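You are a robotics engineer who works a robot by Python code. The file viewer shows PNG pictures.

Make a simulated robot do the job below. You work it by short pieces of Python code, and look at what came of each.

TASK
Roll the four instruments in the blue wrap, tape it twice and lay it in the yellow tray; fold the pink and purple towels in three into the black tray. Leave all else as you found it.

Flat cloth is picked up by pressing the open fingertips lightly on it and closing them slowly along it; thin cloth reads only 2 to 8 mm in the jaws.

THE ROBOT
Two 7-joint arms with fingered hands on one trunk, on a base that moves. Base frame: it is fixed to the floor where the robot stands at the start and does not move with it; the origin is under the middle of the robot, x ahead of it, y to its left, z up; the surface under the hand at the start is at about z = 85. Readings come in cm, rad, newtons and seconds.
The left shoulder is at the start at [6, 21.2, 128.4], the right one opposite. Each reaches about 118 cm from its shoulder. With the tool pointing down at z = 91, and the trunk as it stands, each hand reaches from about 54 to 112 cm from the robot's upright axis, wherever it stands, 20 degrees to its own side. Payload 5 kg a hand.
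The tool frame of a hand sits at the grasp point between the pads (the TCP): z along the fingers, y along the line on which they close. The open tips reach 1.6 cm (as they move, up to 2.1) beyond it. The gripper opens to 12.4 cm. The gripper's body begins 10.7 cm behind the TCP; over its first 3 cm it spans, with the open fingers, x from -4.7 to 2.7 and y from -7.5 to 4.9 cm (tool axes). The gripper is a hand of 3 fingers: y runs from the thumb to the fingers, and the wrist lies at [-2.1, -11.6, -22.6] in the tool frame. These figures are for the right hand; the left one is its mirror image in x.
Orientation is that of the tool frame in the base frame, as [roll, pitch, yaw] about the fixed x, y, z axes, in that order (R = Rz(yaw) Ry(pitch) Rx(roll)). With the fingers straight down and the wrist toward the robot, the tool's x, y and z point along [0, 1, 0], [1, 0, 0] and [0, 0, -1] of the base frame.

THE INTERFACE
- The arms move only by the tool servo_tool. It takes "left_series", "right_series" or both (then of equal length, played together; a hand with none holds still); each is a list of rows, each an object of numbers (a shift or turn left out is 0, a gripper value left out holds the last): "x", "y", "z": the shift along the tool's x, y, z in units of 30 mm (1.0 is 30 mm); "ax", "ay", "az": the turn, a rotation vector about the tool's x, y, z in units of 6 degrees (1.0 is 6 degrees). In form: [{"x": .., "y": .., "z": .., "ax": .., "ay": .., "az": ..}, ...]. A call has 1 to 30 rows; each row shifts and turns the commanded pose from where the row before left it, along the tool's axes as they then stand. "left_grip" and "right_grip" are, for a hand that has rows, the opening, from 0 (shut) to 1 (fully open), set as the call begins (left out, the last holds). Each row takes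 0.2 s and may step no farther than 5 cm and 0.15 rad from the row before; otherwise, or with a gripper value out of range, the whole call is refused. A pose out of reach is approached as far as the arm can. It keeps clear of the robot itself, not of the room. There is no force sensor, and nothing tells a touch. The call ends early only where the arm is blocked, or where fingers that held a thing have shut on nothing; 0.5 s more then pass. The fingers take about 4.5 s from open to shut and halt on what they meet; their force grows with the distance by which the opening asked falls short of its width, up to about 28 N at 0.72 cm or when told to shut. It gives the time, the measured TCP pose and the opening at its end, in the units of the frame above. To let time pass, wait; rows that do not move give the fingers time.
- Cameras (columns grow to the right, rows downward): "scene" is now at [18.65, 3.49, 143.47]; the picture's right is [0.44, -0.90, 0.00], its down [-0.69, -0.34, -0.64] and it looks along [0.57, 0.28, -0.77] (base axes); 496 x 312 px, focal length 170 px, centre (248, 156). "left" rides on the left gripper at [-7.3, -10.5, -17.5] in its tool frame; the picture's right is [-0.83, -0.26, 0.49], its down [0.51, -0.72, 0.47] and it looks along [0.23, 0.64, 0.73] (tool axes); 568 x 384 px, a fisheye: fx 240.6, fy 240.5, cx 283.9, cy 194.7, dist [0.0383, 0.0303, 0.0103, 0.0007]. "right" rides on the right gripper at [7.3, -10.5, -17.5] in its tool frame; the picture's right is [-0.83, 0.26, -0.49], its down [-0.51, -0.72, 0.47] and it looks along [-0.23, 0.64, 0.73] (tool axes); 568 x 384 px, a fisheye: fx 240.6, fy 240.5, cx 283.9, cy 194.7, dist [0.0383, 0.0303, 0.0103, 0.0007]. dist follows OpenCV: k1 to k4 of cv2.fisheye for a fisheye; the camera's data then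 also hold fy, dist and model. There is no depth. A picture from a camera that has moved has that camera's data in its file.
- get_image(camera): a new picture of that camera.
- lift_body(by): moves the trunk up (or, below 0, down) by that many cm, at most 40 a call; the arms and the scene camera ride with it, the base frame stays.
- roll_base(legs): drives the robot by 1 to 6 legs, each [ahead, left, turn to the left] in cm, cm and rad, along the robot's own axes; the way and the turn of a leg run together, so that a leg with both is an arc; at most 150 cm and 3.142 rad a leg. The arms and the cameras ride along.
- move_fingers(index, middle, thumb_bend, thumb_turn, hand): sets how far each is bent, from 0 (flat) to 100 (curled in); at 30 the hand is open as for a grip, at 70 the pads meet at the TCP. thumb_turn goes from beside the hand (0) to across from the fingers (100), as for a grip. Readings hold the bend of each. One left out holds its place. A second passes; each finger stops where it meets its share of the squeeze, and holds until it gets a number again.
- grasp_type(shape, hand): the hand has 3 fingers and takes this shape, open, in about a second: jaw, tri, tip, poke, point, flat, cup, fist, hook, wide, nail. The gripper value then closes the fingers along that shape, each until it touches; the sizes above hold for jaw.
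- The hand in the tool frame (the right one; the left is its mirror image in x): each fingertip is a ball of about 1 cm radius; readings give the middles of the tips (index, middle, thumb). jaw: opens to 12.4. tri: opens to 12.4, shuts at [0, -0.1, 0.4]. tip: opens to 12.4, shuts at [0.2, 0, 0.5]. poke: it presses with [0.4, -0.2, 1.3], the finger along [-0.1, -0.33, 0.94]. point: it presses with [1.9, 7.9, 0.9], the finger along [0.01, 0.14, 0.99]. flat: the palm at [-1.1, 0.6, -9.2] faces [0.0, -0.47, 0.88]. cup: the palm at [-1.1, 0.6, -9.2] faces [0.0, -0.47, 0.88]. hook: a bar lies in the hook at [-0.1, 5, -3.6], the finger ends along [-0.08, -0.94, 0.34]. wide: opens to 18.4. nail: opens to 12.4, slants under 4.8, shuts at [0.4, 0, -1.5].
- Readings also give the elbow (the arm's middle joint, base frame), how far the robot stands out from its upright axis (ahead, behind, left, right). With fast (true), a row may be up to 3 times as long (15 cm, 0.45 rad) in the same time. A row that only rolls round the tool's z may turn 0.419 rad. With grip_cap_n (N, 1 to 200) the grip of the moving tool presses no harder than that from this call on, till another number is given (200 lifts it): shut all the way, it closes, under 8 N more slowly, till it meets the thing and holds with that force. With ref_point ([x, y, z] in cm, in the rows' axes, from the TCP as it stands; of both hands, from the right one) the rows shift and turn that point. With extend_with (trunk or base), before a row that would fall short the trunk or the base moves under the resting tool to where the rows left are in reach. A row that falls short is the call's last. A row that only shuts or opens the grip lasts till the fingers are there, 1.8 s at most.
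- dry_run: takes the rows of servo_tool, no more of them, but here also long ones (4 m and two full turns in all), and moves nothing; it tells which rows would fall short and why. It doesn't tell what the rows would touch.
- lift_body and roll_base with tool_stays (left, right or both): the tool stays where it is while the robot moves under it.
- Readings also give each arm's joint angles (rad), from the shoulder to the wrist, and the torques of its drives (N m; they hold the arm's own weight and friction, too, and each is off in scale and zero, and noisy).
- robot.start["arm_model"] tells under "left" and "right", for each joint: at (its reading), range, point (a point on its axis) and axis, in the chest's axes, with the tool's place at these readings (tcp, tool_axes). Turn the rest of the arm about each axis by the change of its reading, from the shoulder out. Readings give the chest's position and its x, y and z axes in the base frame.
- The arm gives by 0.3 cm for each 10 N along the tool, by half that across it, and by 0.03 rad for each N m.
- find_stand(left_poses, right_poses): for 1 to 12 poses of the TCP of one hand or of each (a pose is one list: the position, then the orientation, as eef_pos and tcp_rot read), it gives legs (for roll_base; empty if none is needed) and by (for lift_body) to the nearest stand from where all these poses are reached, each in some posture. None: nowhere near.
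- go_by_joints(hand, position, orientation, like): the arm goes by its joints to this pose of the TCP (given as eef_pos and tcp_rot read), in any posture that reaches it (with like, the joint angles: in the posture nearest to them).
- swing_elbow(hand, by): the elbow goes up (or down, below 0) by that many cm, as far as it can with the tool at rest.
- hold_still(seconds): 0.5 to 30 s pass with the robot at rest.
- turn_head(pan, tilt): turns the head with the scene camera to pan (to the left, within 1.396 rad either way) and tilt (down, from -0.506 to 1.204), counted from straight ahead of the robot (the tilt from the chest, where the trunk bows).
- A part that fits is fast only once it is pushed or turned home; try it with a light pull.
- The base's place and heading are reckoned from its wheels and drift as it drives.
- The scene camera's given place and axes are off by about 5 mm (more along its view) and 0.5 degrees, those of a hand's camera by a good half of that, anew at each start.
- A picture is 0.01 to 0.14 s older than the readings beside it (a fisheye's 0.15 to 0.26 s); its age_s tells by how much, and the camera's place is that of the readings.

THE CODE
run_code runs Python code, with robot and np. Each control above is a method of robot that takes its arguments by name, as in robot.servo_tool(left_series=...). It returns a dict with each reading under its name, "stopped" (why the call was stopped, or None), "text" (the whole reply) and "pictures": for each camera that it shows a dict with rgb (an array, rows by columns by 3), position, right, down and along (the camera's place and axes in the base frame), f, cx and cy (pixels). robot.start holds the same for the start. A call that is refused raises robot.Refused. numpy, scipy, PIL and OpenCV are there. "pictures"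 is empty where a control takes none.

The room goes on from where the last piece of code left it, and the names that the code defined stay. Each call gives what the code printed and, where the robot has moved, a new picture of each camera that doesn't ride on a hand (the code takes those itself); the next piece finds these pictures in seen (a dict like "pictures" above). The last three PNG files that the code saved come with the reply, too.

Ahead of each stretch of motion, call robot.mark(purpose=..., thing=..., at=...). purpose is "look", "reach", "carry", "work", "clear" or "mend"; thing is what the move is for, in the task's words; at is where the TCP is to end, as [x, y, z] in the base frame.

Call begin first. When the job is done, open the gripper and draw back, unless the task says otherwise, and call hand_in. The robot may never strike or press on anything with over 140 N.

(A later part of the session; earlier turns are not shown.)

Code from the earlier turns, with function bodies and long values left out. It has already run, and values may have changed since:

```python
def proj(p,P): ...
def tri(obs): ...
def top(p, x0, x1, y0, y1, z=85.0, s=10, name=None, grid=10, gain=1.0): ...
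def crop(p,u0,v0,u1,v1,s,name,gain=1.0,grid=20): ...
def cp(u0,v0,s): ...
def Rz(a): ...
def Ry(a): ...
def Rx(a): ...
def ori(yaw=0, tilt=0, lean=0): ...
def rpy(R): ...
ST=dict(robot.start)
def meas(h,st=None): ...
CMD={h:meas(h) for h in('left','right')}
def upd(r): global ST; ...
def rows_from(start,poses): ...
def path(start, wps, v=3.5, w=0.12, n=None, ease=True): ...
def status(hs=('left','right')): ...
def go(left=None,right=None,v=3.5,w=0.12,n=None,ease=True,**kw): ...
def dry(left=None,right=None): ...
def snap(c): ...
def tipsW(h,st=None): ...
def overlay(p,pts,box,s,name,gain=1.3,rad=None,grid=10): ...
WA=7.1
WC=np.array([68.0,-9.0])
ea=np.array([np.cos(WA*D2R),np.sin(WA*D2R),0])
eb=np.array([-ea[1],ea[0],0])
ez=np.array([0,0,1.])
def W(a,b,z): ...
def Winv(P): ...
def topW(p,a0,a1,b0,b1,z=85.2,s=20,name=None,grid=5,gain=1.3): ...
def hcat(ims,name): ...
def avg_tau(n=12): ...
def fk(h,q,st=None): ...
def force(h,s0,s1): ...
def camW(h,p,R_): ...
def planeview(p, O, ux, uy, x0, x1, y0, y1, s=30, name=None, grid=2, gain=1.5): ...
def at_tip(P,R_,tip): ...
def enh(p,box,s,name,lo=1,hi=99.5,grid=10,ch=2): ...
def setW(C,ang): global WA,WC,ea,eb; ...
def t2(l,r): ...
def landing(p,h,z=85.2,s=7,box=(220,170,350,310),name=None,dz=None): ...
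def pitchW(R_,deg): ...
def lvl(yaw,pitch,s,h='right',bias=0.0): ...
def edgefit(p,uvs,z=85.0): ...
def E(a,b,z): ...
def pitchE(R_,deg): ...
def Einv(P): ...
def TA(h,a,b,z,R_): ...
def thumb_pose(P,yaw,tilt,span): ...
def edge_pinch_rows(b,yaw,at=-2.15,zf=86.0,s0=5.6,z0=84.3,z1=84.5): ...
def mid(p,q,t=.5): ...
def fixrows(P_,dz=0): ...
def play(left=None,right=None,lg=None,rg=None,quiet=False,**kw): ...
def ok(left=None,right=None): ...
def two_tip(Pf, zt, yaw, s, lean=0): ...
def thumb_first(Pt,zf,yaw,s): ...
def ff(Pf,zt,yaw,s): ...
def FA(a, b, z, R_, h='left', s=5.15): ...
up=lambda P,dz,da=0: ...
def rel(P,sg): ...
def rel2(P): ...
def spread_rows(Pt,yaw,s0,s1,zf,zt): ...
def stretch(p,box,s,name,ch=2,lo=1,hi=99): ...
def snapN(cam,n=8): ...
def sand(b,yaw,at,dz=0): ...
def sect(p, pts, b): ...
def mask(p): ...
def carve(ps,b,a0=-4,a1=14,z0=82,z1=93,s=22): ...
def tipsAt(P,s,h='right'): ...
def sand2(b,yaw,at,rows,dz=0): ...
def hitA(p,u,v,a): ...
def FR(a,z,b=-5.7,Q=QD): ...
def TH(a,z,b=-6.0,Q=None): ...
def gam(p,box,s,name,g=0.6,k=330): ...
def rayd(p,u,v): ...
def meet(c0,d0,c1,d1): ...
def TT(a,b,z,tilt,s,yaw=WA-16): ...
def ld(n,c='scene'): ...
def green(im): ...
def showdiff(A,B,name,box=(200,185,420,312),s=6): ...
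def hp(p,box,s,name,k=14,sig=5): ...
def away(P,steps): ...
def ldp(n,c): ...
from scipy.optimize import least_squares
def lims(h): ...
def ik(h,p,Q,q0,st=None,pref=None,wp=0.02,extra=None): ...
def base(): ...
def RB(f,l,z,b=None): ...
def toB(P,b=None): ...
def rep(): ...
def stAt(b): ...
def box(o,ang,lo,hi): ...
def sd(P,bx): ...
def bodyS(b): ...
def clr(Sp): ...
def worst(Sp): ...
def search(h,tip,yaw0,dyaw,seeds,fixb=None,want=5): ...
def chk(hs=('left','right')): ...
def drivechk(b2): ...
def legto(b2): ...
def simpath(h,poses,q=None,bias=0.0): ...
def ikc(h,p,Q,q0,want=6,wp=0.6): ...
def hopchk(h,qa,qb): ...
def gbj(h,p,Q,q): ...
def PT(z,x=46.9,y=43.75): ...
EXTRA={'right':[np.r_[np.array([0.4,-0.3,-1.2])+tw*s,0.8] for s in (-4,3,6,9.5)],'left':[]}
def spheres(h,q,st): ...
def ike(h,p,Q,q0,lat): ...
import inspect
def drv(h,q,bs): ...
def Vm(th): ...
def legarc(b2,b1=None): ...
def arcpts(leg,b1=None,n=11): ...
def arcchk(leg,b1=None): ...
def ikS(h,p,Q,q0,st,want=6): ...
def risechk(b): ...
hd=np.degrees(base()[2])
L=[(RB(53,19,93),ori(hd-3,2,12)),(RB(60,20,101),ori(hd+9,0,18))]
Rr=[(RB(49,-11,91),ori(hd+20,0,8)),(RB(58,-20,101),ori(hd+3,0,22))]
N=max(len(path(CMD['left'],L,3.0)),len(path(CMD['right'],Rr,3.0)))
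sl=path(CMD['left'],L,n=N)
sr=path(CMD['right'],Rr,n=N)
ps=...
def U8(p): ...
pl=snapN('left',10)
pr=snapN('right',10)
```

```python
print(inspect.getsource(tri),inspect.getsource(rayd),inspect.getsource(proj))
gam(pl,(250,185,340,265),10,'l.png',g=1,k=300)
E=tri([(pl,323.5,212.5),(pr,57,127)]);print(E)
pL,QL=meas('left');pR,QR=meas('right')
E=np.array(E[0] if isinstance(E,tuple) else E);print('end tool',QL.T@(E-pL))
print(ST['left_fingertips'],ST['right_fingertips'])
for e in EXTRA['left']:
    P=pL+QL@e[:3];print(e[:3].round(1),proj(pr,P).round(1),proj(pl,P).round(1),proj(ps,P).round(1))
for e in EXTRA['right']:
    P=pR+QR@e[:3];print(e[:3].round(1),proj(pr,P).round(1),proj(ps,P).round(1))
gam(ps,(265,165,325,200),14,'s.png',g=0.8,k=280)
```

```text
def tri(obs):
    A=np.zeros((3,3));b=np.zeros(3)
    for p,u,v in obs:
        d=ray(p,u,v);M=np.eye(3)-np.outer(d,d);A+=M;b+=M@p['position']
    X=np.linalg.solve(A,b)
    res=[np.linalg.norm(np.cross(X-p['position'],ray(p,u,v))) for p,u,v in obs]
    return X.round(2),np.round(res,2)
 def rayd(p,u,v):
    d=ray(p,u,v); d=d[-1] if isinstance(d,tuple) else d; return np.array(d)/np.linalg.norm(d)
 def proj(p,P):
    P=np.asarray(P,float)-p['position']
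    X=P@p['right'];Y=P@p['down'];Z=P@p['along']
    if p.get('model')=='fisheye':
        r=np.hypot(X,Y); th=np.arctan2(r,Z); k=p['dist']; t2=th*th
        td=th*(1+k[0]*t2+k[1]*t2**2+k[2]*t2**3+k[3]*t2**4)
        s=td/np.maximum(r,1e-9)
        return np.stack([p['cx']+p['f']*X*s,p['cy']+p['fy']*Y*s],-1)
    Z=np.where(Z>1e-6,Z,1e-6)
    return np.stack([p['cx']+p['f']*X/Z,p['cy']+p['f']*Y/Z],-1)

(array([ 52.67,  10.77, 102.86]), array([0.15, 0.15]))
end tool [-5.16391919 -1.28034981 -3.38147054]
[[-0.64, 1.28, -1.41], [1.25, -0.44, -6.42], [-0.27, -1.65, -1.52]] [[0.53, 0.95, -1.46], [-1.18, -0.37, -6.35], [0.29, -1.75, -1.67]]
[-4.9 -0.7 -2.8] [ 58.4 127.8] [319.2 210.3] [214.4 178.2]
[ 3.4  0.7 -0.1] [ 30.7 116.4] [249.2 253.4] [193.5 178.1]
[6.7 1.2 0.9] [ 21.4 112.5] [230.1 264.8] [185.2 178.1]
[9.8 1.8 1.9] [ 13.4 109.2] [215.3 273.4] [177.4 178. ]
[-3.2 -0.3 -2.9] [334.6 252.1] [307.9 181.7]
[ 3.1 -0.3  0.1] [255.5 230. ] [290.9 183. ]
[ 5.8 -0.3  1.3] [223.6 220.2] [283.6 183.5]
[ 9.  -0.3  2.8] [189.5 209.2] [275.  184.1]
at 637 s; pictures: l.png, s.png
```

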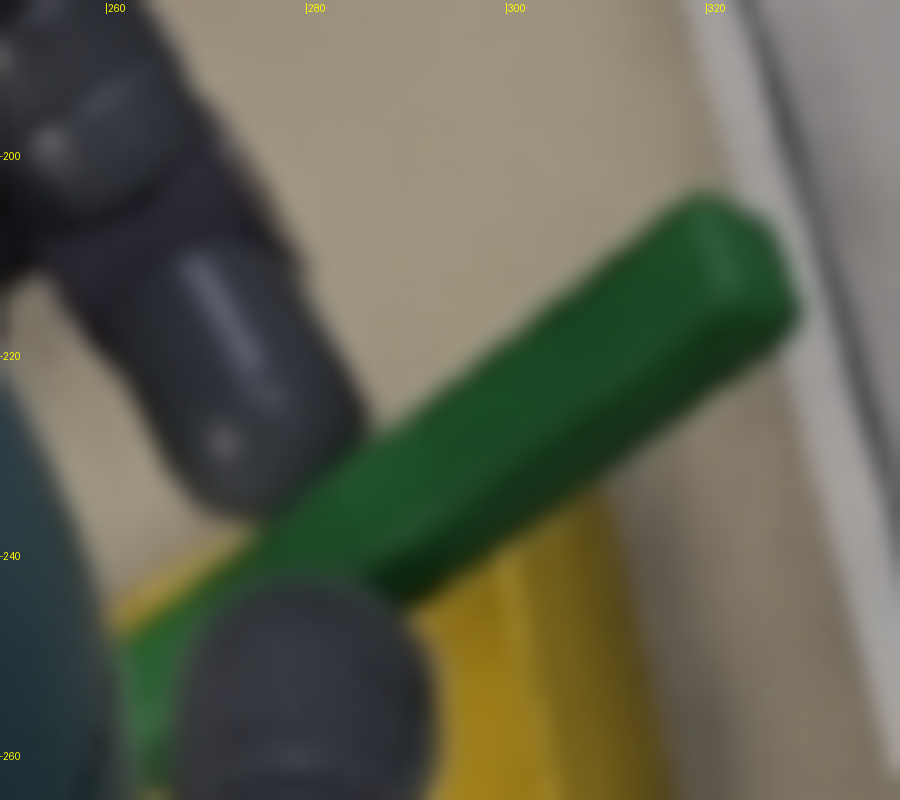

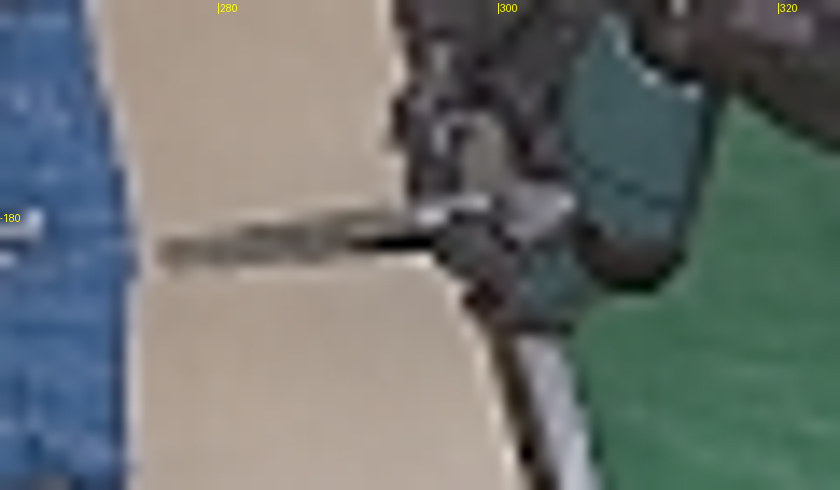

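```python
Et=QL.T@(E-pL)
def dirv(x): v=np.array([1,x[0],x[1]]);return v/np.linalg.norm(v)
def f(x):
    d_=dirv(x);Pw=lambda k:pL+QL@(Et+d_*k)
    r=list(proj(pr,Pw(x[2]))-[9.5,114])+list(proj(pr,Pw(x[3]))-[18,118.3])
    r+=list(proj(pl,Pw(x[4]))-[290,235.5])
    r+=[(x[2]-15)*2,(x[3]-10)*2];return r
s=least_squares(f,[0.17,0.33,15,10,3.5]);dG=dirv(s.x);print(dG.round(3),s.x.round(1),np.round(s.fun,1),'world',(QL@dG).round(3),'grip pt',(Et+dG*5.1).round(2))
# orientation that lays it level along +b
def findQ(dT,tilt=0):
    def g(x):
        v=ori(x[0],tilt,x[1])@dT;return [v@ea,v[2]]
    s=least_squares(g,[15,15]);return s.x
yl=findQ(dG);print(yl)
```

```text
[0.944 0.083 0.319] [ 0.1  0.3 14.5 10.7  3.5] [-1.   0.8  1.1 -0.6 -0.5 -0.7 -1.1  1.5] world [-0.215  0.977 -0.013] grip pt [-0.35 -0.86 -1.76]
[12.35864641 18.66293374]
at 637 s; pictures: none, as the robot has not moved
```

```python
dG=np.array([0.94,0.12,0.32]);dG/=np.linalg.norm(dG)
yl=findQ(dG,-8);Qg=ori(yl[0],-8,yl[1]);gp=np.array([-0.4,-0.45,-1.6])
pg=W(20.3,-1.8,86.55)-Qg@gp
print(yl,[Winv(pg+Qg@np.array(t)).round(2) for t in ST['left_fingertips']])
s=path(CMD['left'],[(pg+[0,2,5],Qg),(pg+[0,0,1.5],Qg),(pg,Qg)],v=2.6)
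Rr=path(CMD['right'],[(CMD['right'][0]+[2,-5,0],CMD['right'][1])],n=len(s))
if ok(left=s,right=Rr):
    robot.mark(purpose='carry',thing='green instrument onto the blue wrap',at=[float(x) for x in pg])
    s0=dict(ST);play(left=s,right=Rr);print(ST['right_gripper_width'])
    pl=snapN('left',6);gam(pl,(180,120,420,340),4,'l.png',g=0.8,k=300)
    pr=snapN('right',6);gam(pr,(80,90,300,280),5,'r.png',g=1,k=300)
```

```text
[11.85996427 19.53872114] [array([21.99, -1.76, 86.07]), array([20.98, -1.79, 91.6 ]), array([19.1 , -1.8 , 86.68])]
left t 641.9 pos [71.73 -4.09 85.06] err [ 0.04  0.06 -0.07] rot err [ 0.   0.3 -0.1] w 0.66 tips [[-0.64, 1.28, -1.41], [1.25, -0.44, -6.42], [-0.27, -1.65, -1.52]] 
   q [0.867, -0.01, -0.803, 1.168, -0.07, -1.576, 0.663] tau [40.96, -10.2, 7.03, 13.61, -0.9, 0.18, 0.25] elbow [27.38, 11.6, 104.6] bend [74.0, 97.0, 50.0, 100.0]
right t 641.9 pos [ 57.95 -27.99 101.25] err [-0.01  0.16  0.01] rot err [ 0. -0. -0.] w 0.44 tips [[0.53, 0.95, -1.46], [-1.18, -0.37, -6.35], [0.29, -1.75, -1.67]] 
   q [0.307, 0.513, 0.021, 2.079, 0.787, -1.477, 0.398] tau [25.38, 12.09, 9.49, 16.82, 0.26, 0.85, 0.21] elbow [13.59, -53.8, 97.7] bend [75.0, 97.0, 50.0, 100.0]
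0.44
at 642 s; pictures: scene, l.png, r.png
```

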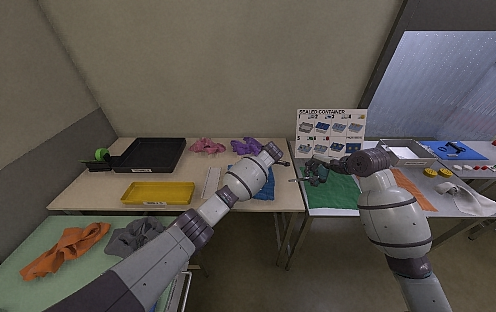

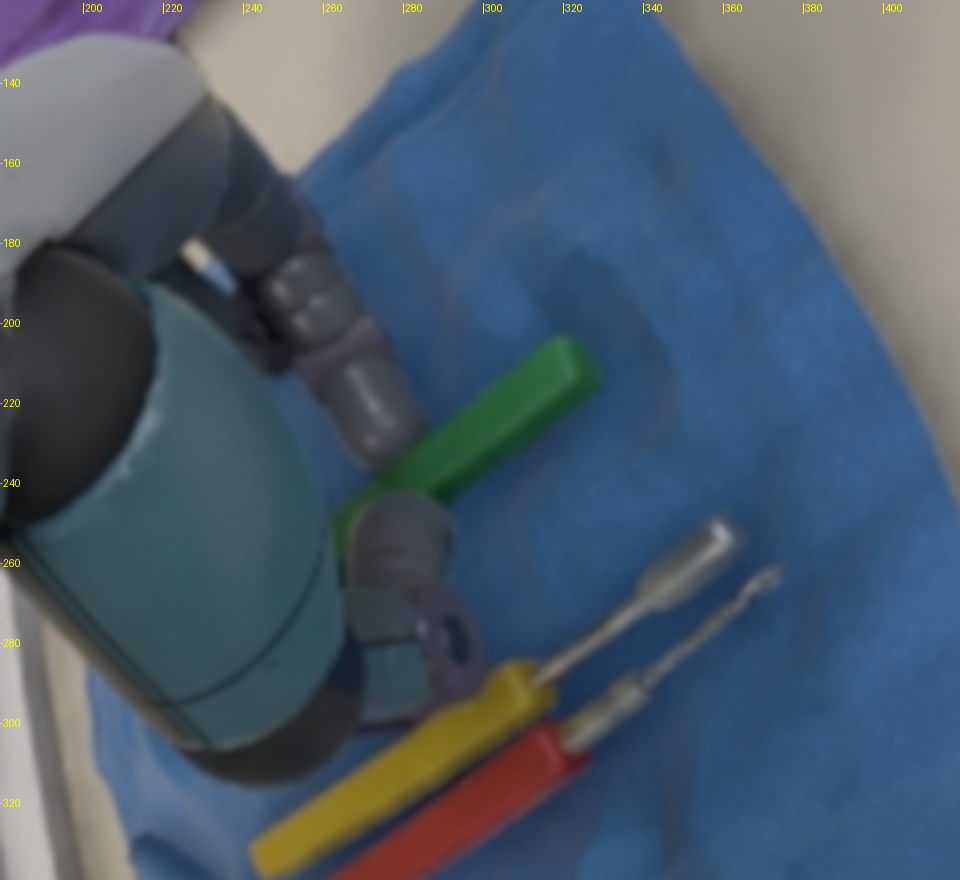

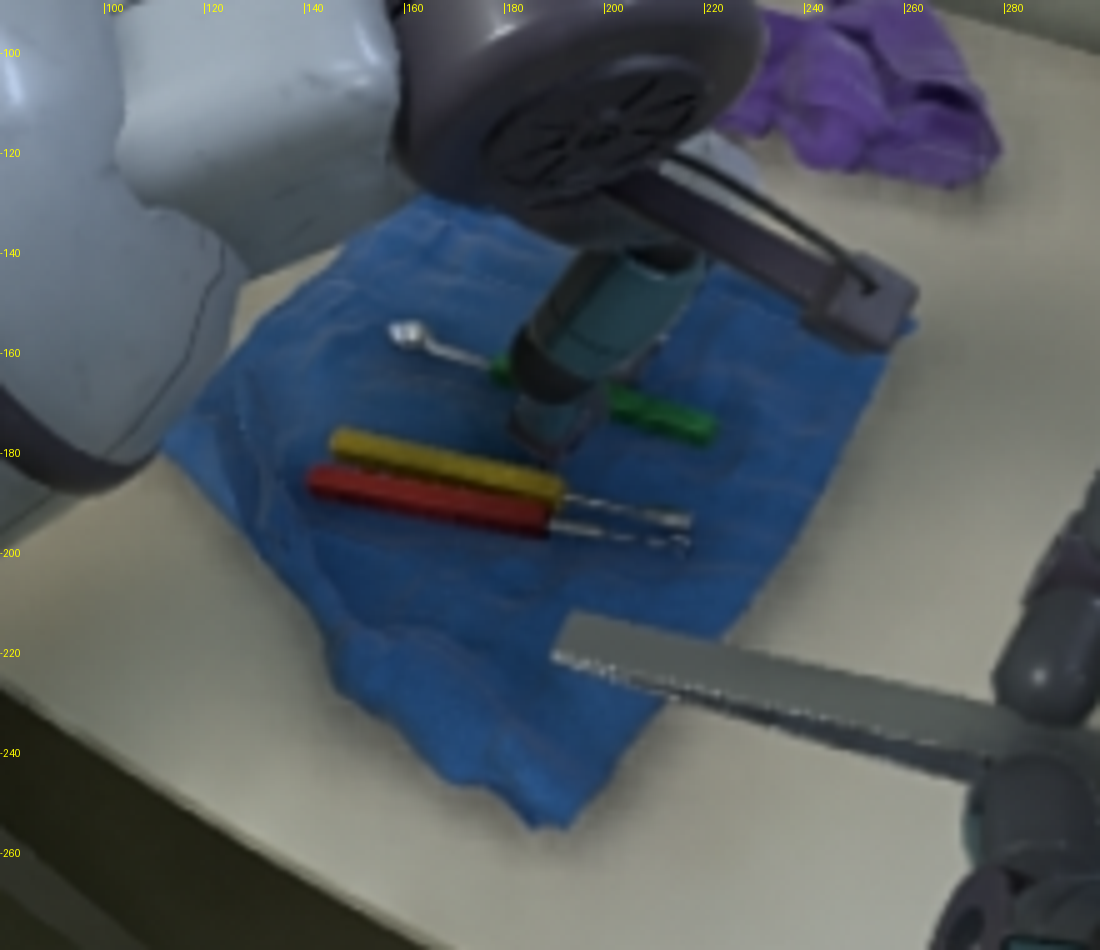

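```python
p1=pg-1.4*ea+0.15*ez
s=path(CMD['left'],[(p1,Qg)],n=2)
s0=dict(ST);play(left=s,quiet=True);print(force('left',s0,ST))
play(left=[(p1,Qg)]*4,lg=0.17,quiet=True);print(ST['left_gripper_width'])
EXTRA['left']=[]
Q0=ori(WA,0,0)
s=path(CMD['left'],[(p1+2.5*ez,Qg),(W(16,1,93),Q0)],v=2.5)
if ok(left=s):
    robot.mark(purpose='reach',thing='instruments on the wrap (to push them together)',at=[float(x) for x in W(16,0.5,86.9)])
    play(left=s,quiet=True)
    r=robot.grasp_type(shape='jaw',hand='left');upd(r);print(ST['left_gripper_width'],ST['left_fingertips'])
    pl=snapN('left',6);pr=snapN('right',6)
    hcat([topW(U8(pl),0,32,-14,18,z=85.9,s=20,gain=1.3),topW(U8(pr),0,32,-14,18,z=85.9,s=20,gain=1.1)],'a.png')
```

```text
[-1.1 -0.4  2.3]
2.11
11.25 [[-0.76, 7.06, 0.44], [1.6, 6.21, 0.49], [-0.08, -6.85, 0.34]]
at 648 s; pictures: scene, a.png
```

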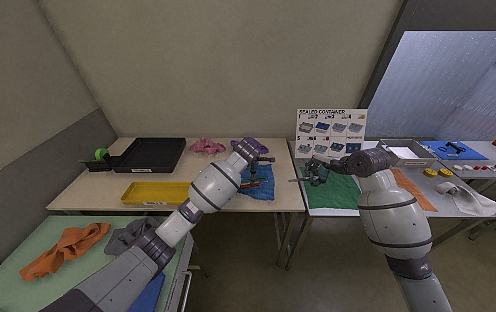

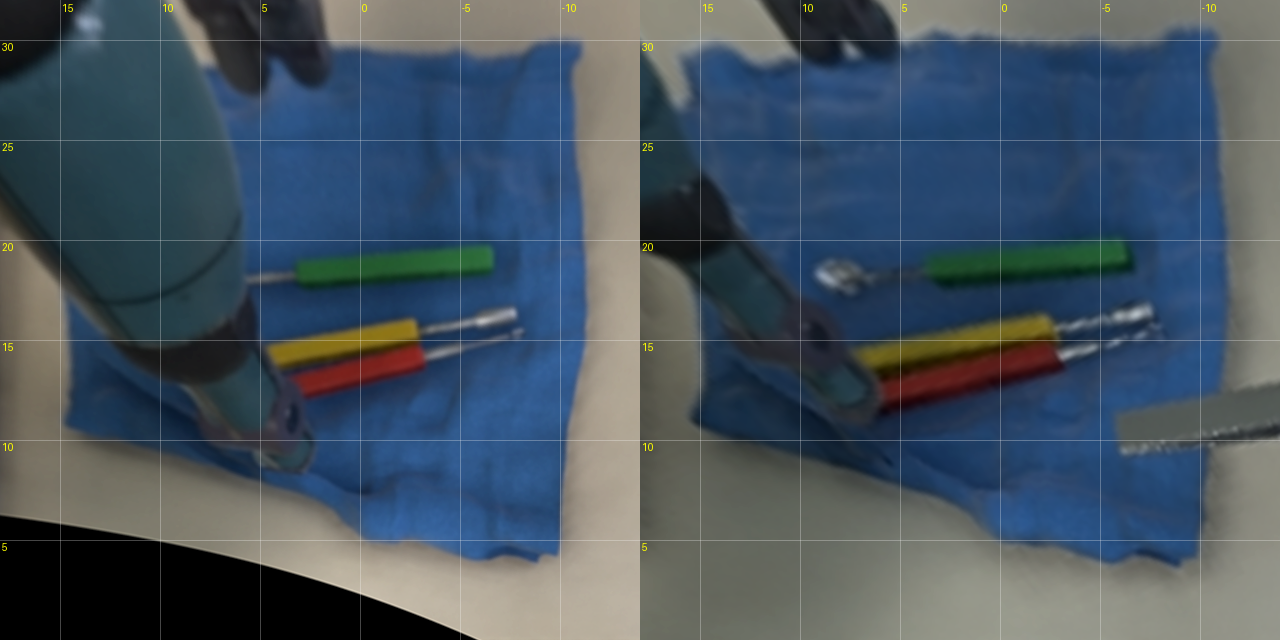

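```python
p0=W(16.2,0.1,86.9)
s=path(CMD['left'],[(p0+3.2*ez,Q0)],n=8)
play(left=s,lg=0.6,quiet=True);print(ST['left_gripper_width'],Winv(tipsW('left')).round(2))
s0=dict(ST)
s=path(CMD['left'],[(p0+0.1*ez,Q0)],v=1.5)
play(left=s,quiet=True);print(Winv(tipsW('left')).round(2),force('left',s0,ST))
pl=snapN('left',6);gam(pl,(200,130,420,350),4,'l.png',g=0.8,k=300)
```

```text
7.4 [[20.94 -0.73 89.63]
 [20.75  1.58 89.65]
 [11.51  0.12 89.72]]
[[ 2.092e+01 -7.000e-01  8.659e+01]
 [ 2.091e+01  1.590e+00  8.658e+01]
 [ 1.146e+01  8.000e-02  8.660e+01]] [-1.8  0.6  2.9]
at 651 s; pictures: scene, l.png
```

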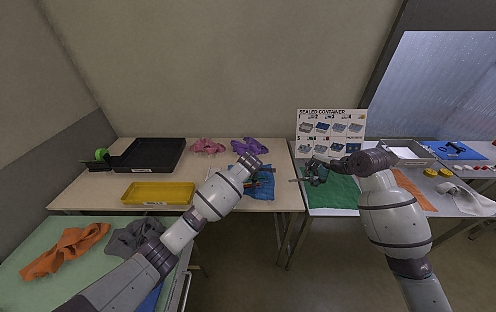

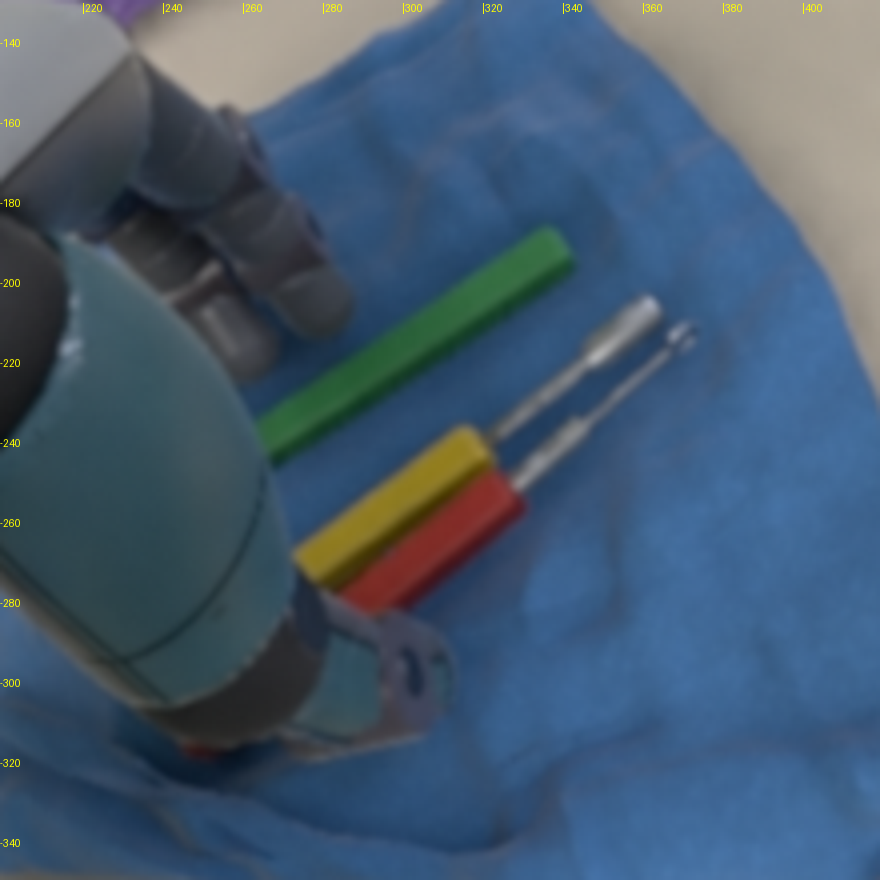

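```python
robot.mark(purpose='work',thing='instruments on the wrap, pushed into a row',at=[float(x) for x in p0])
p1=p0-0.03*ez
play(left=[(p1,Q0)]*9,lg=0.25,grip_cap_n=6,quiet=True);print(ST['left_gripper_width'],Winv(tipsW('left')).round(2))
pl=snapN('left',6);gam(pl,(200,130,420,350),4,'l.png',g=0.8,k=300)
pr=snapN('right',6);gam(pr,(80,90,300,280),5,'r.png',g=1,k=300)
```

```text
2.96 [[18.79 -0.8  86.46]
 [18.74  1.56 86.43]
 [13.5   0.13 86.54]]
at 654 s; pictures: scene, l.png, r.png
```

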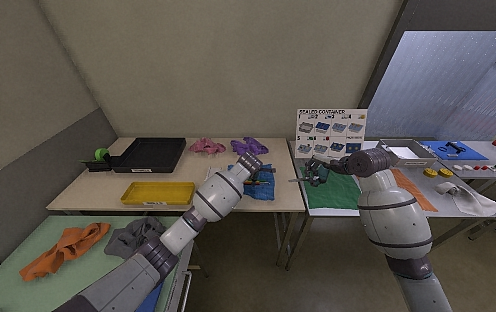

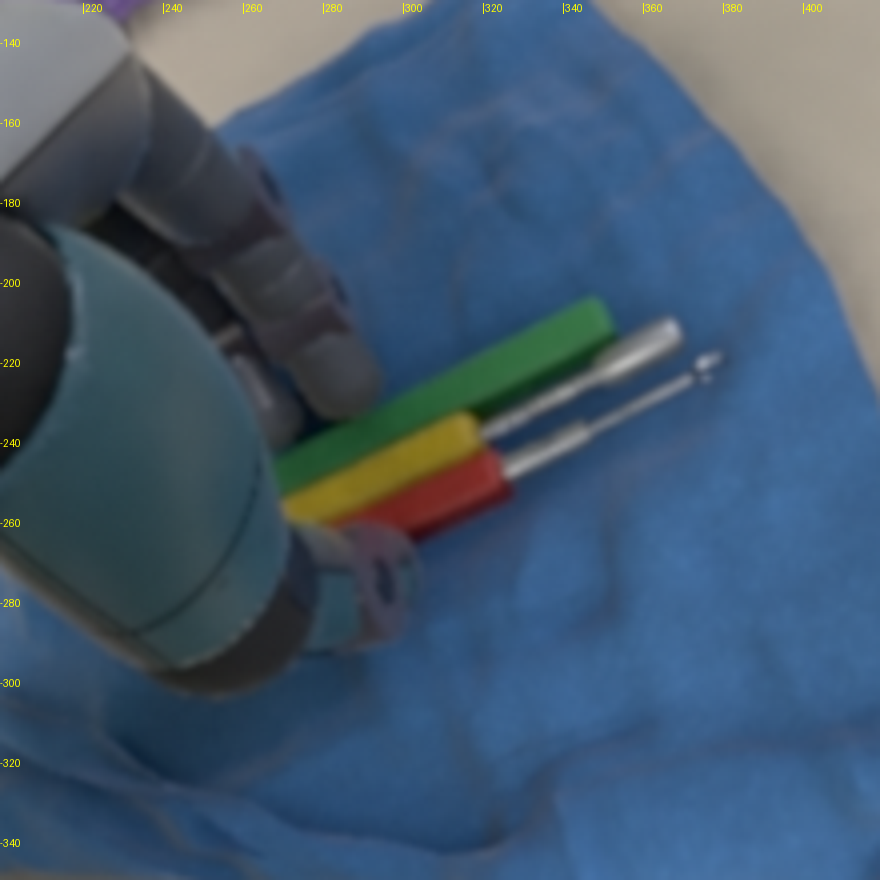

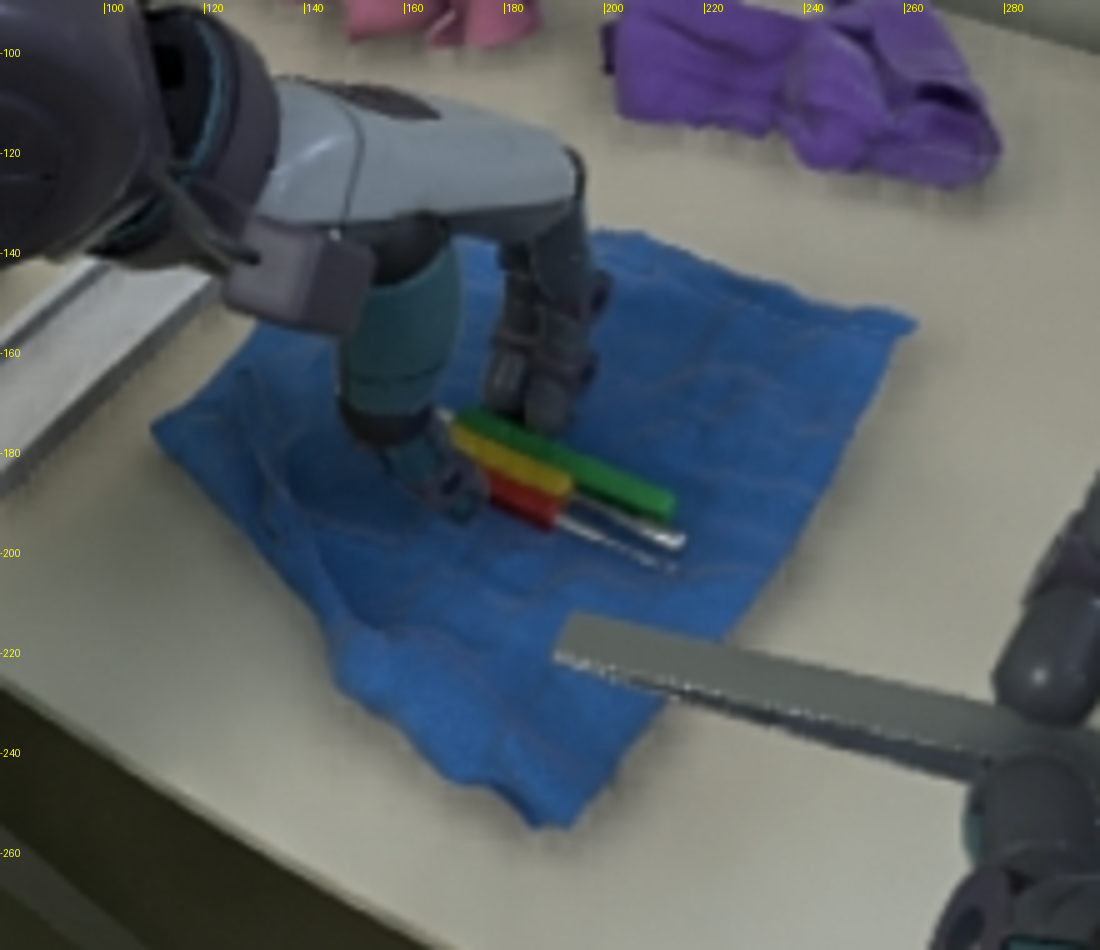

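```python
robot.mark(purpose='carry',thing='tweezers onto the other instruments on the wrap',at=[float(x) for x in W(16.2,-1,87)])
play(left=[(p1,Q0)]*3,lg=0.38,quiet=True)
dTw=np.array([0.906,0,0.423]);yl=findQ(dTw);Qt=ori(yl[0],0,yl[1]);print(yl)
gpt=np.array([0.4,-0.3,-1.2])
pt=W(16.15,-1.2,89.2)-Qt@gpt
QLf=ori(WA-30,0,0)
L=[(p1+3.5*ez,Q0),(W(13,12,95),ori(WA-15,0,0)),(W(12,20,96),QLf)]
Rr=[(CMD['right'][0]+[0.5,1,-0.5],CMD['right'][1]),(pt-8*eb+5*ez,Qt),(pt,Qt)]
N=18
sl=path(CMD['left'],L,n=12);sl+= [sl[-1]]*(N-len(sl));sr=path(CMD['right'],Rr,n=N-4);sr=[CMD['right']]*4+sr
N=max(len(sl),len(sr));sl+=[sl[-1]]*(N-len(sl));sr+=[sr[-1]]*(N-len(sr))
print(min(np.linalg.norm(a[0]-b[0]) for a,b in zip(sl,sr)))
if ok(sl,sr):
    play(sl,sr)
    pl=snapN('left',6);pr=snapN('right',6)
    gam(pl,(280,20,540,260),4,'l.png',g=0.8,k=300);gam(pr,(140,130,400,340),4,'r.png',g=1,k=300)
    hcat([topW(U8(pl),0,32,-14,18,z=86.4,s=20,gain=1.3),topW(U8(pr),0,32,-14,18,z=86.4,s=20,gain=1.1)],'a.png')
```

```text
[ 7.60000299 25.02727867]
22.978562704274733
left t 659.7 pos [60.62 15.38 96.02] err [ 0.07 -0.03  0.02] rot err [ 0.1 -0.1  0.2] w 4.22 tips [[-0.8, 3.31, 0.56], [1.49, 3.37, 0.46], [0.0, -3.54, 0.4]] 
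   q [0.674, 0.641, -0.571, 1.824, 0.78, -1.271, 0.115] tau [31.22, 12.87, 13.71, 9.76, 0.09, 1.26, 0.14] elbow [12.19, 39.89, 105.9] bend [55.0, 55.0, 56.0, 100.0]
right t 659.7 pos [67.7  -4.78 87.87] err [-0.04  0.09 -0.07] rot err [-0.3  0.3  0.2] w 0.38 tips [[0.63, 0.93, -1.38], [-1.22, -0.46, -6.66], [0.28, -1.7, -1.7]] 
   q [0.494, 0.215, -0.351, 1.648, 0.428, -1.173, 0.538] tau [35.35, 0.78, 5.88, 21.11, 0.41, 1.17, 0.28] elbow [20.5, -38.07, 95.4] bend [75.0, 98.0, 50.0, 100.0]
at 660 s; pictures: scene, l.png, r.png, a.png
```

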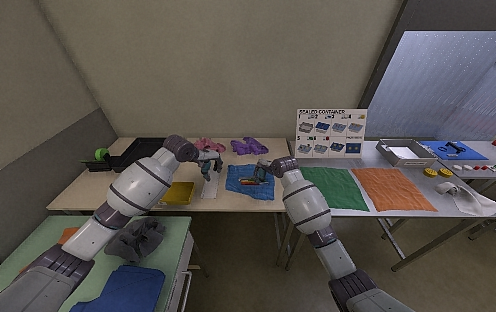

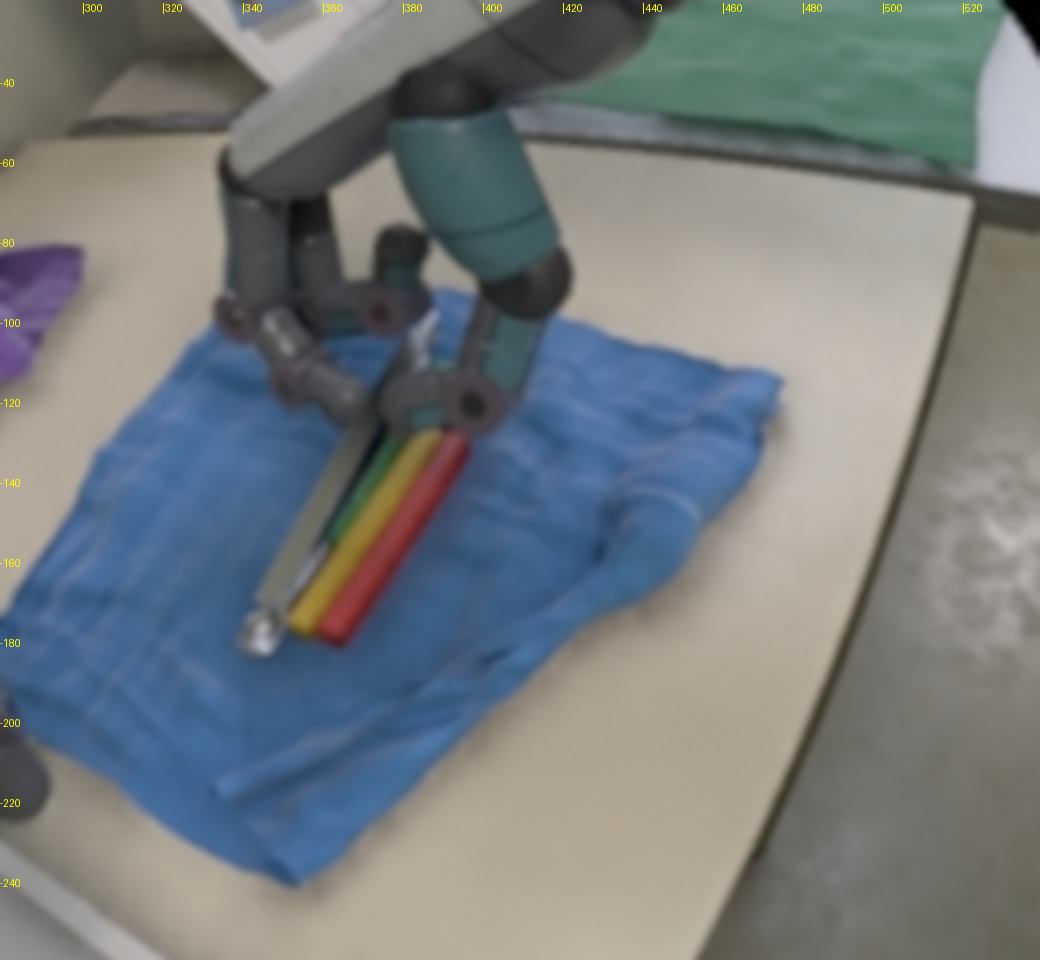

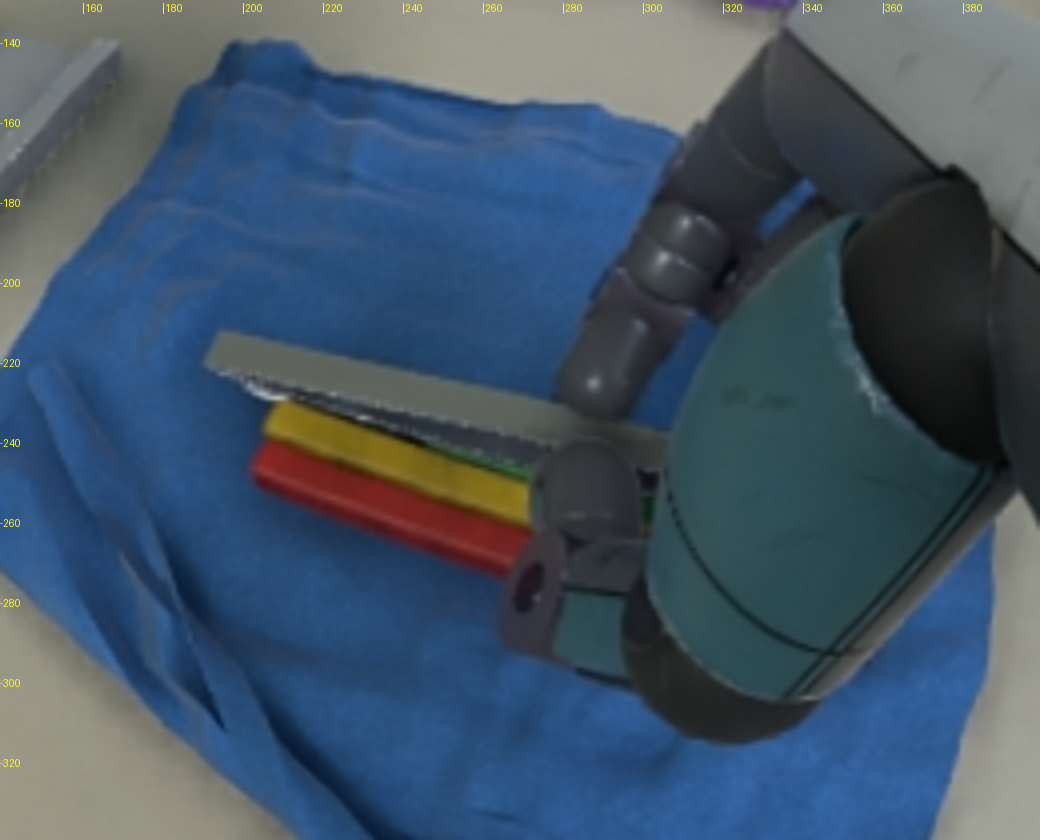

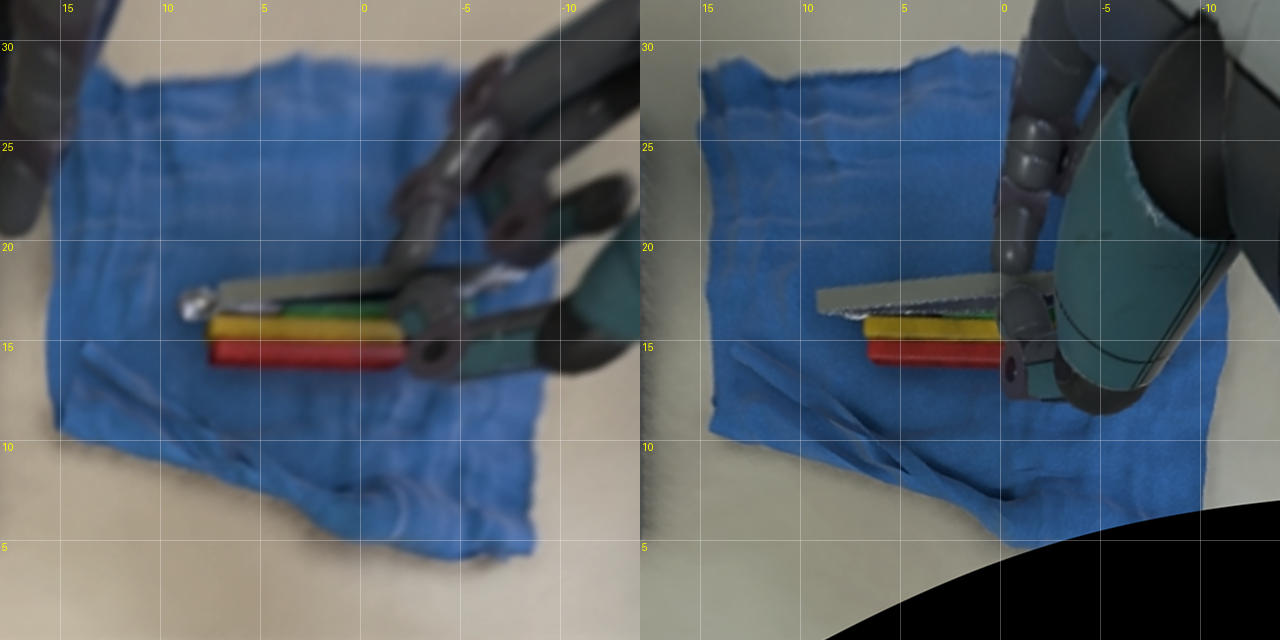

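```python
gam(pl,(330,90,400,190),9,'l.png',g=0.8,k=300)
X=tri([(pl,346,169.5),(pr,192,216.5)]);print(Winv(X[0]),X[1]);print(Winv(tipsW('right')).round(2))
X=tri([(pl,361.5,177),(pr,203,243)]);print('red end',Winv(X[0]),X[1])
X=tri([(pl,334,215),(pr,150,222)]);print('flap corner',Winv(X[0]),X[1])
X=tri([(pl,352,240),(pr,126,258)]);print('fold corner',Winv(X[0]),X[1])
```

```text
[15.71104586  7.96205615 88.77      ] [0.08 0.08]
[[17.35 -0.96 89.38]
 [16.   -4.86 93.41]
 [14.73 -1.43 89.54]]
red end [14.7732456   6.90681652 85.97      ] [0.07 0.07]
flap corner [14.87958833 13.45023238 86.13      ] [0.13 0.13]
fold corner [10.99079481 14.77619807 84.64      ] [0.52 0.52]
at 660 s; pictures: l.png
```

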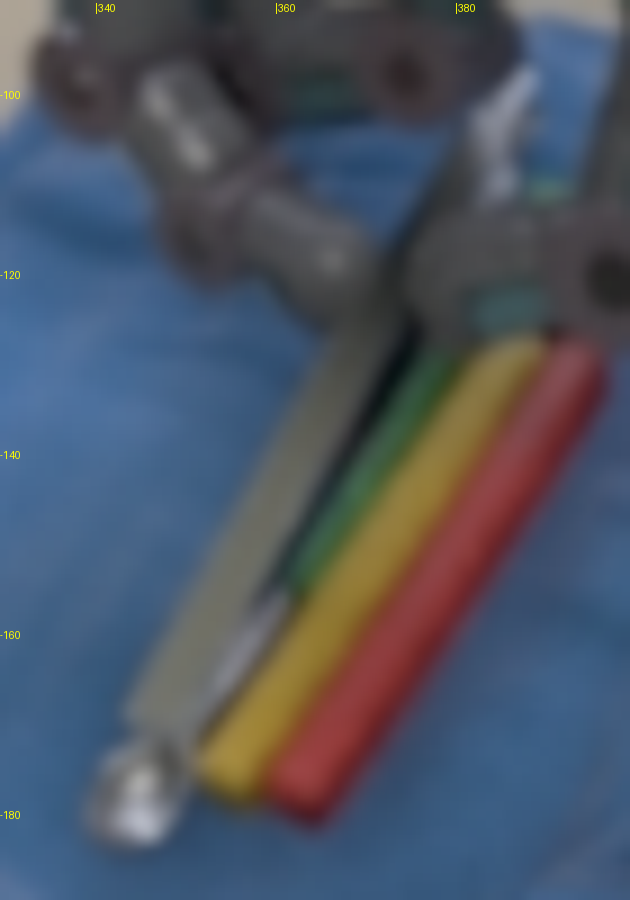

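```python
p2=pt-1.95*ez+0.05*ea+0.3*eb
s0=dict(ST);play(right=path(CMD['right'],[(p2,Qt)],v=0.9),quiet=True);print(force('right',s0,ST),Winv(tipsW('right')).round(2))
play(right=[(p2,Qt)]*4,rg=0.17,quiet=True);print(ST['right_gripper_width'])
EXTRA['right']=[]
s=path(CMD['right'],[(p2+2.5*ez,Qt),(W(10,-10,95),ori(WA+25,0,8))],v=2.6)
if ok(right=s):
    robot.mark(purpose='reach',thing='near right corner of the blue wrap',at=[float(x) for x in W(5,-7.5,86.5)])
    play(right=s,quiet=True)
    r=robot.grasp_type(shape='tip',hand='right');upd(r);print(ST['right_gripper_width'],ST['right_fingertips'])
    pl=snapN('left',8);pr=snapN('right',8)
    gam(pl,(280,40,540,260),4,'l.png',g=0.8,k=300);gam(pr,(80,100,400,380),4,'r.png',g=1,k=300)
    hcat([topW(U8(pl),0,32,-14,18,z=85.5,s=20,gain=1.3),topW(U8(pr),0,32,-14,18,z=85.5,s=20,gain=1.1)],'a.png')
```

```text
[ 0.1  0.4 -0.1] [[17.42 -0.66 87.48]
 [16.07 -4.56 91.51]
 [14.79 -1.12 87.64]]
2.3
12.22 [[0.1, 6.97, 0.33], [-1.16, -0.54, -5.76], [0.11, -7.11, 0.29]]
at 666 s; pictures: scene, l.png, r.png, a.png
```

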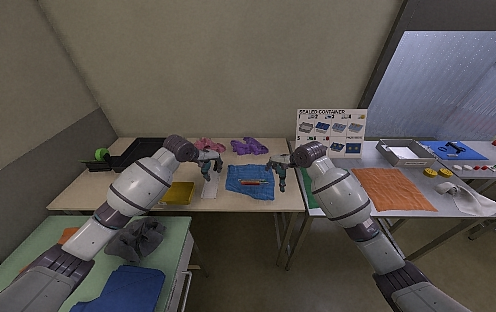

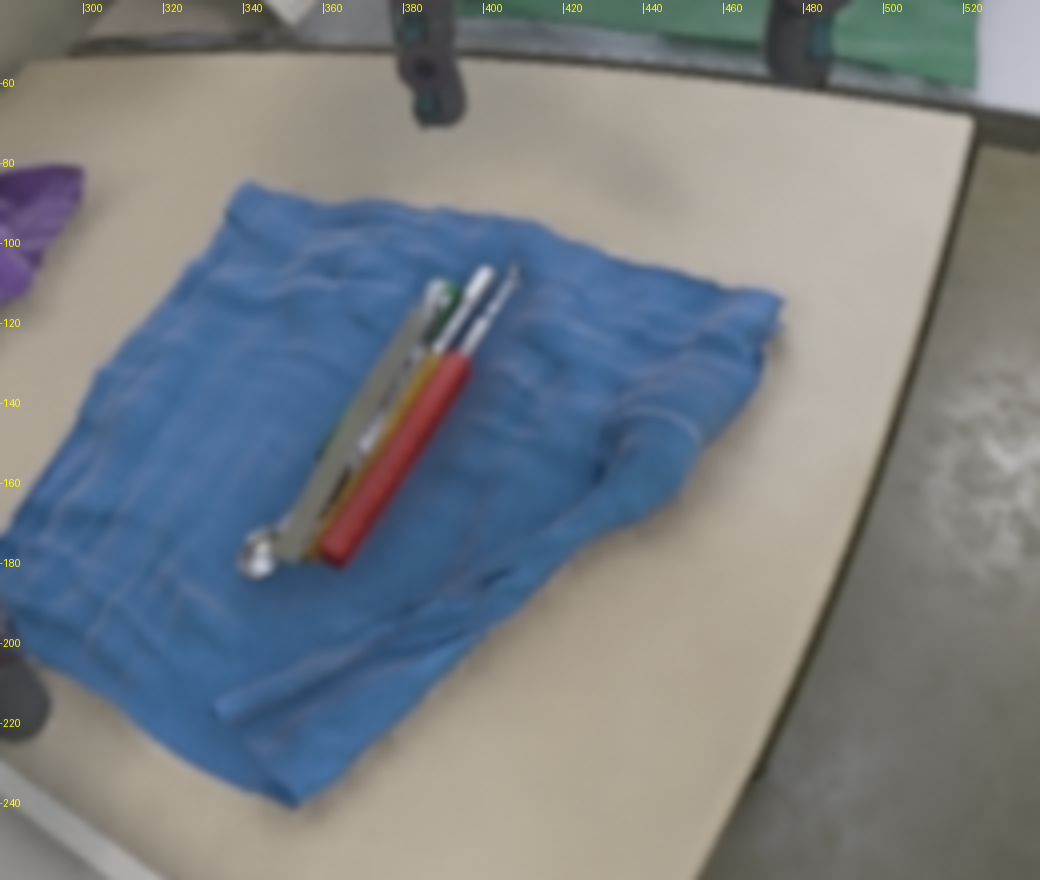

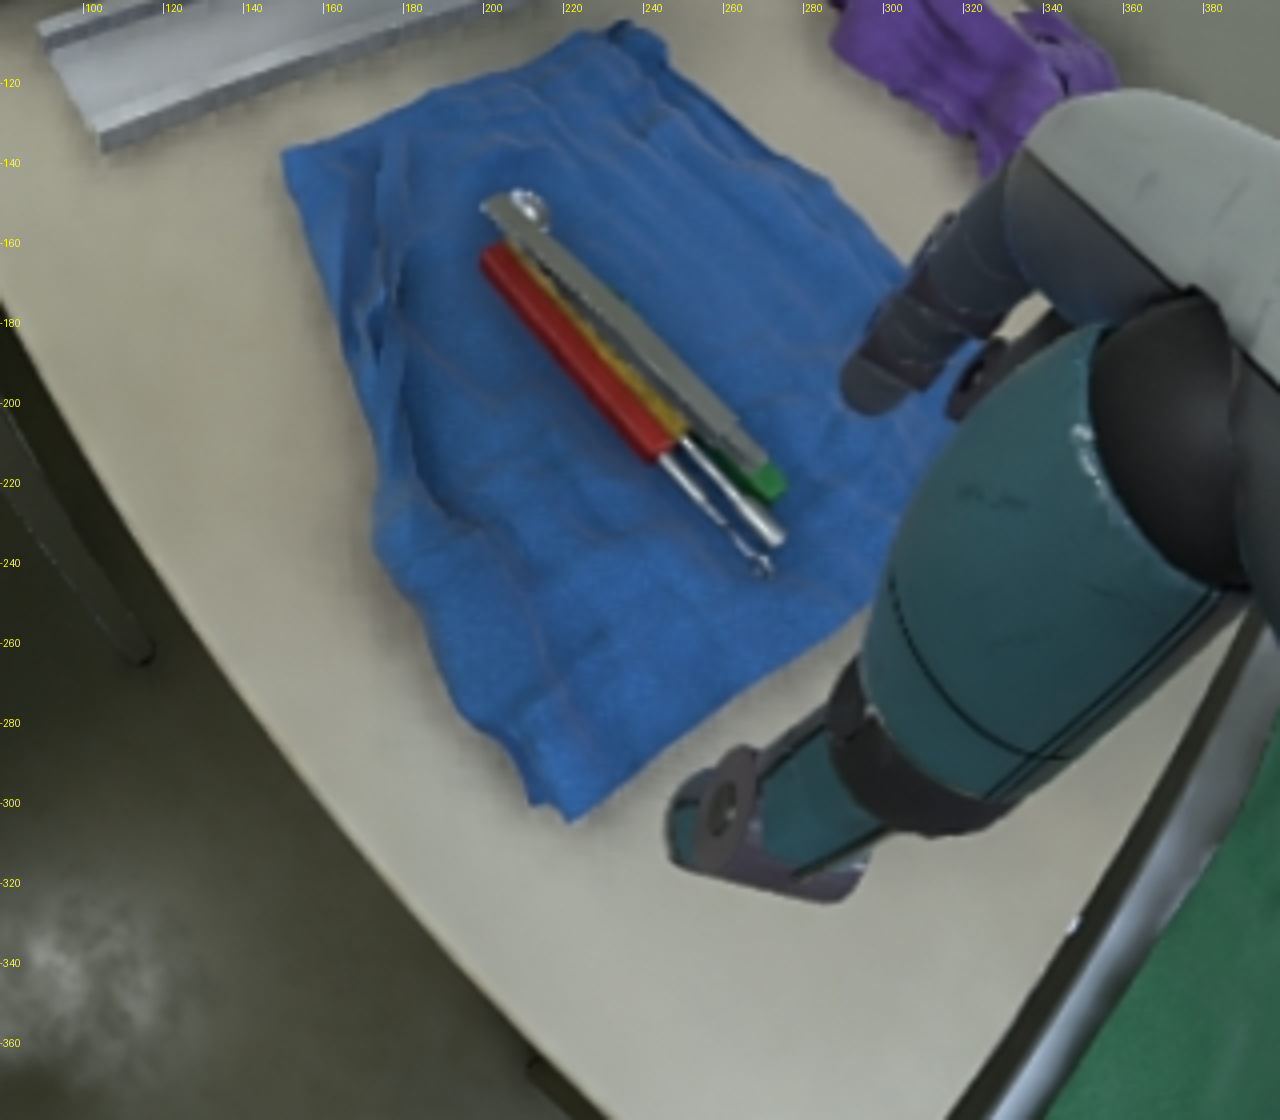

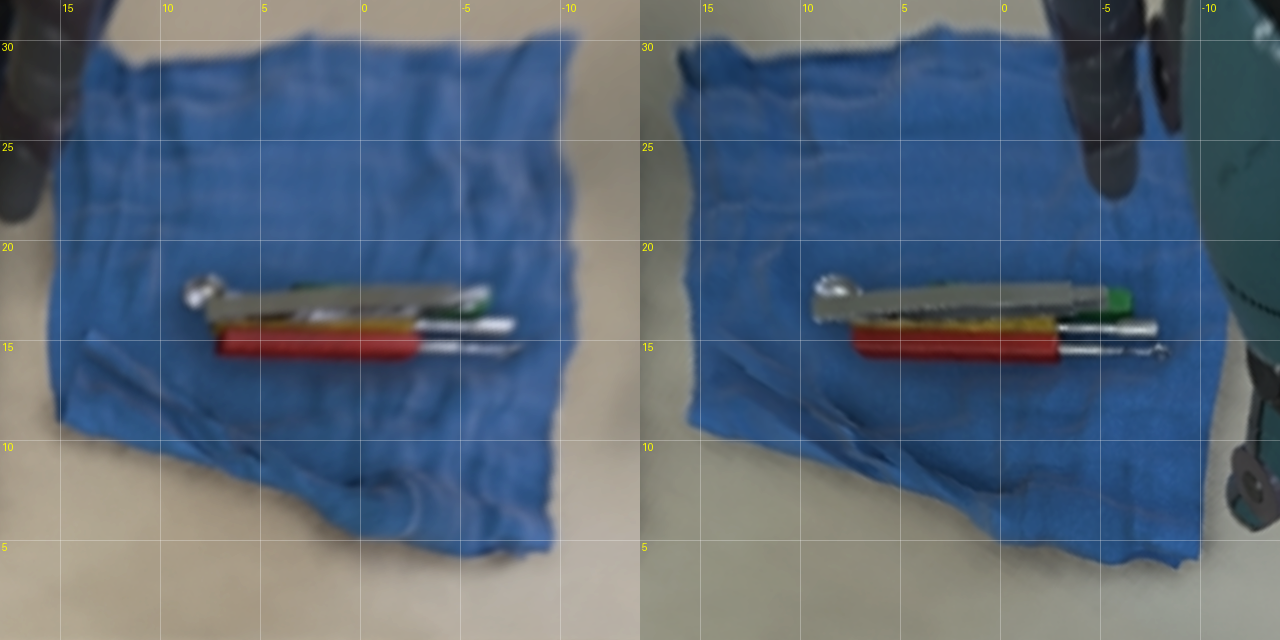

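```python
Qr=ori(WA+82,0,-22);tt=np.array([0.1,0,0.45])
c=W(5.4,-6.6,85.85);pr0=c-Qr@tt
s=path(CMD['right'],[(pr0+4*ez,Qr),(pr0+1.2*ez,Qr)],v=2.5,w=0.13)
print(len(s))
if ok(right=s):
    play(right=s,rg=0.25,grip_cap_n=25);print(Winv(tipsW('right')).round(2))
    pl=snapN('left',6);pr=snapN('right',6)
    gam(pl,(360,40,540,200),6,'l.png',g=0.8,k=300);gam(pr,(160,100,400,340),4,'r.png',g=1,k=300)
```

```text
13
right t 668.6 pos [ 57.42 -11.69  87.46] err [-0.03  0.14 -0.04] rot err [-0.2  0.1  0. ] w 3.09 tips [[0.2, 2.49, 0.57], [-1.28, -0.38, -5.65], [-0.03, -2.63, 0.38]] 
   q [0.546, 0.639, -0.689, 1.883, 0.929, -1.056, -0.822] tau [30.08, 8.33, 13.7, 16.71, 0.42, 1.0, 0.5] elbow [21.58, -55.78, 102.78] bend [60.0, 93.0, 60.0, 100.0]
[[ 5.69 -3.99 86.85]
 [ 4.35 -6.68 93.18]
 [ 5.12 -9.08 87.13]]
at 669 s; pictures: scene, l.png, r.png
```

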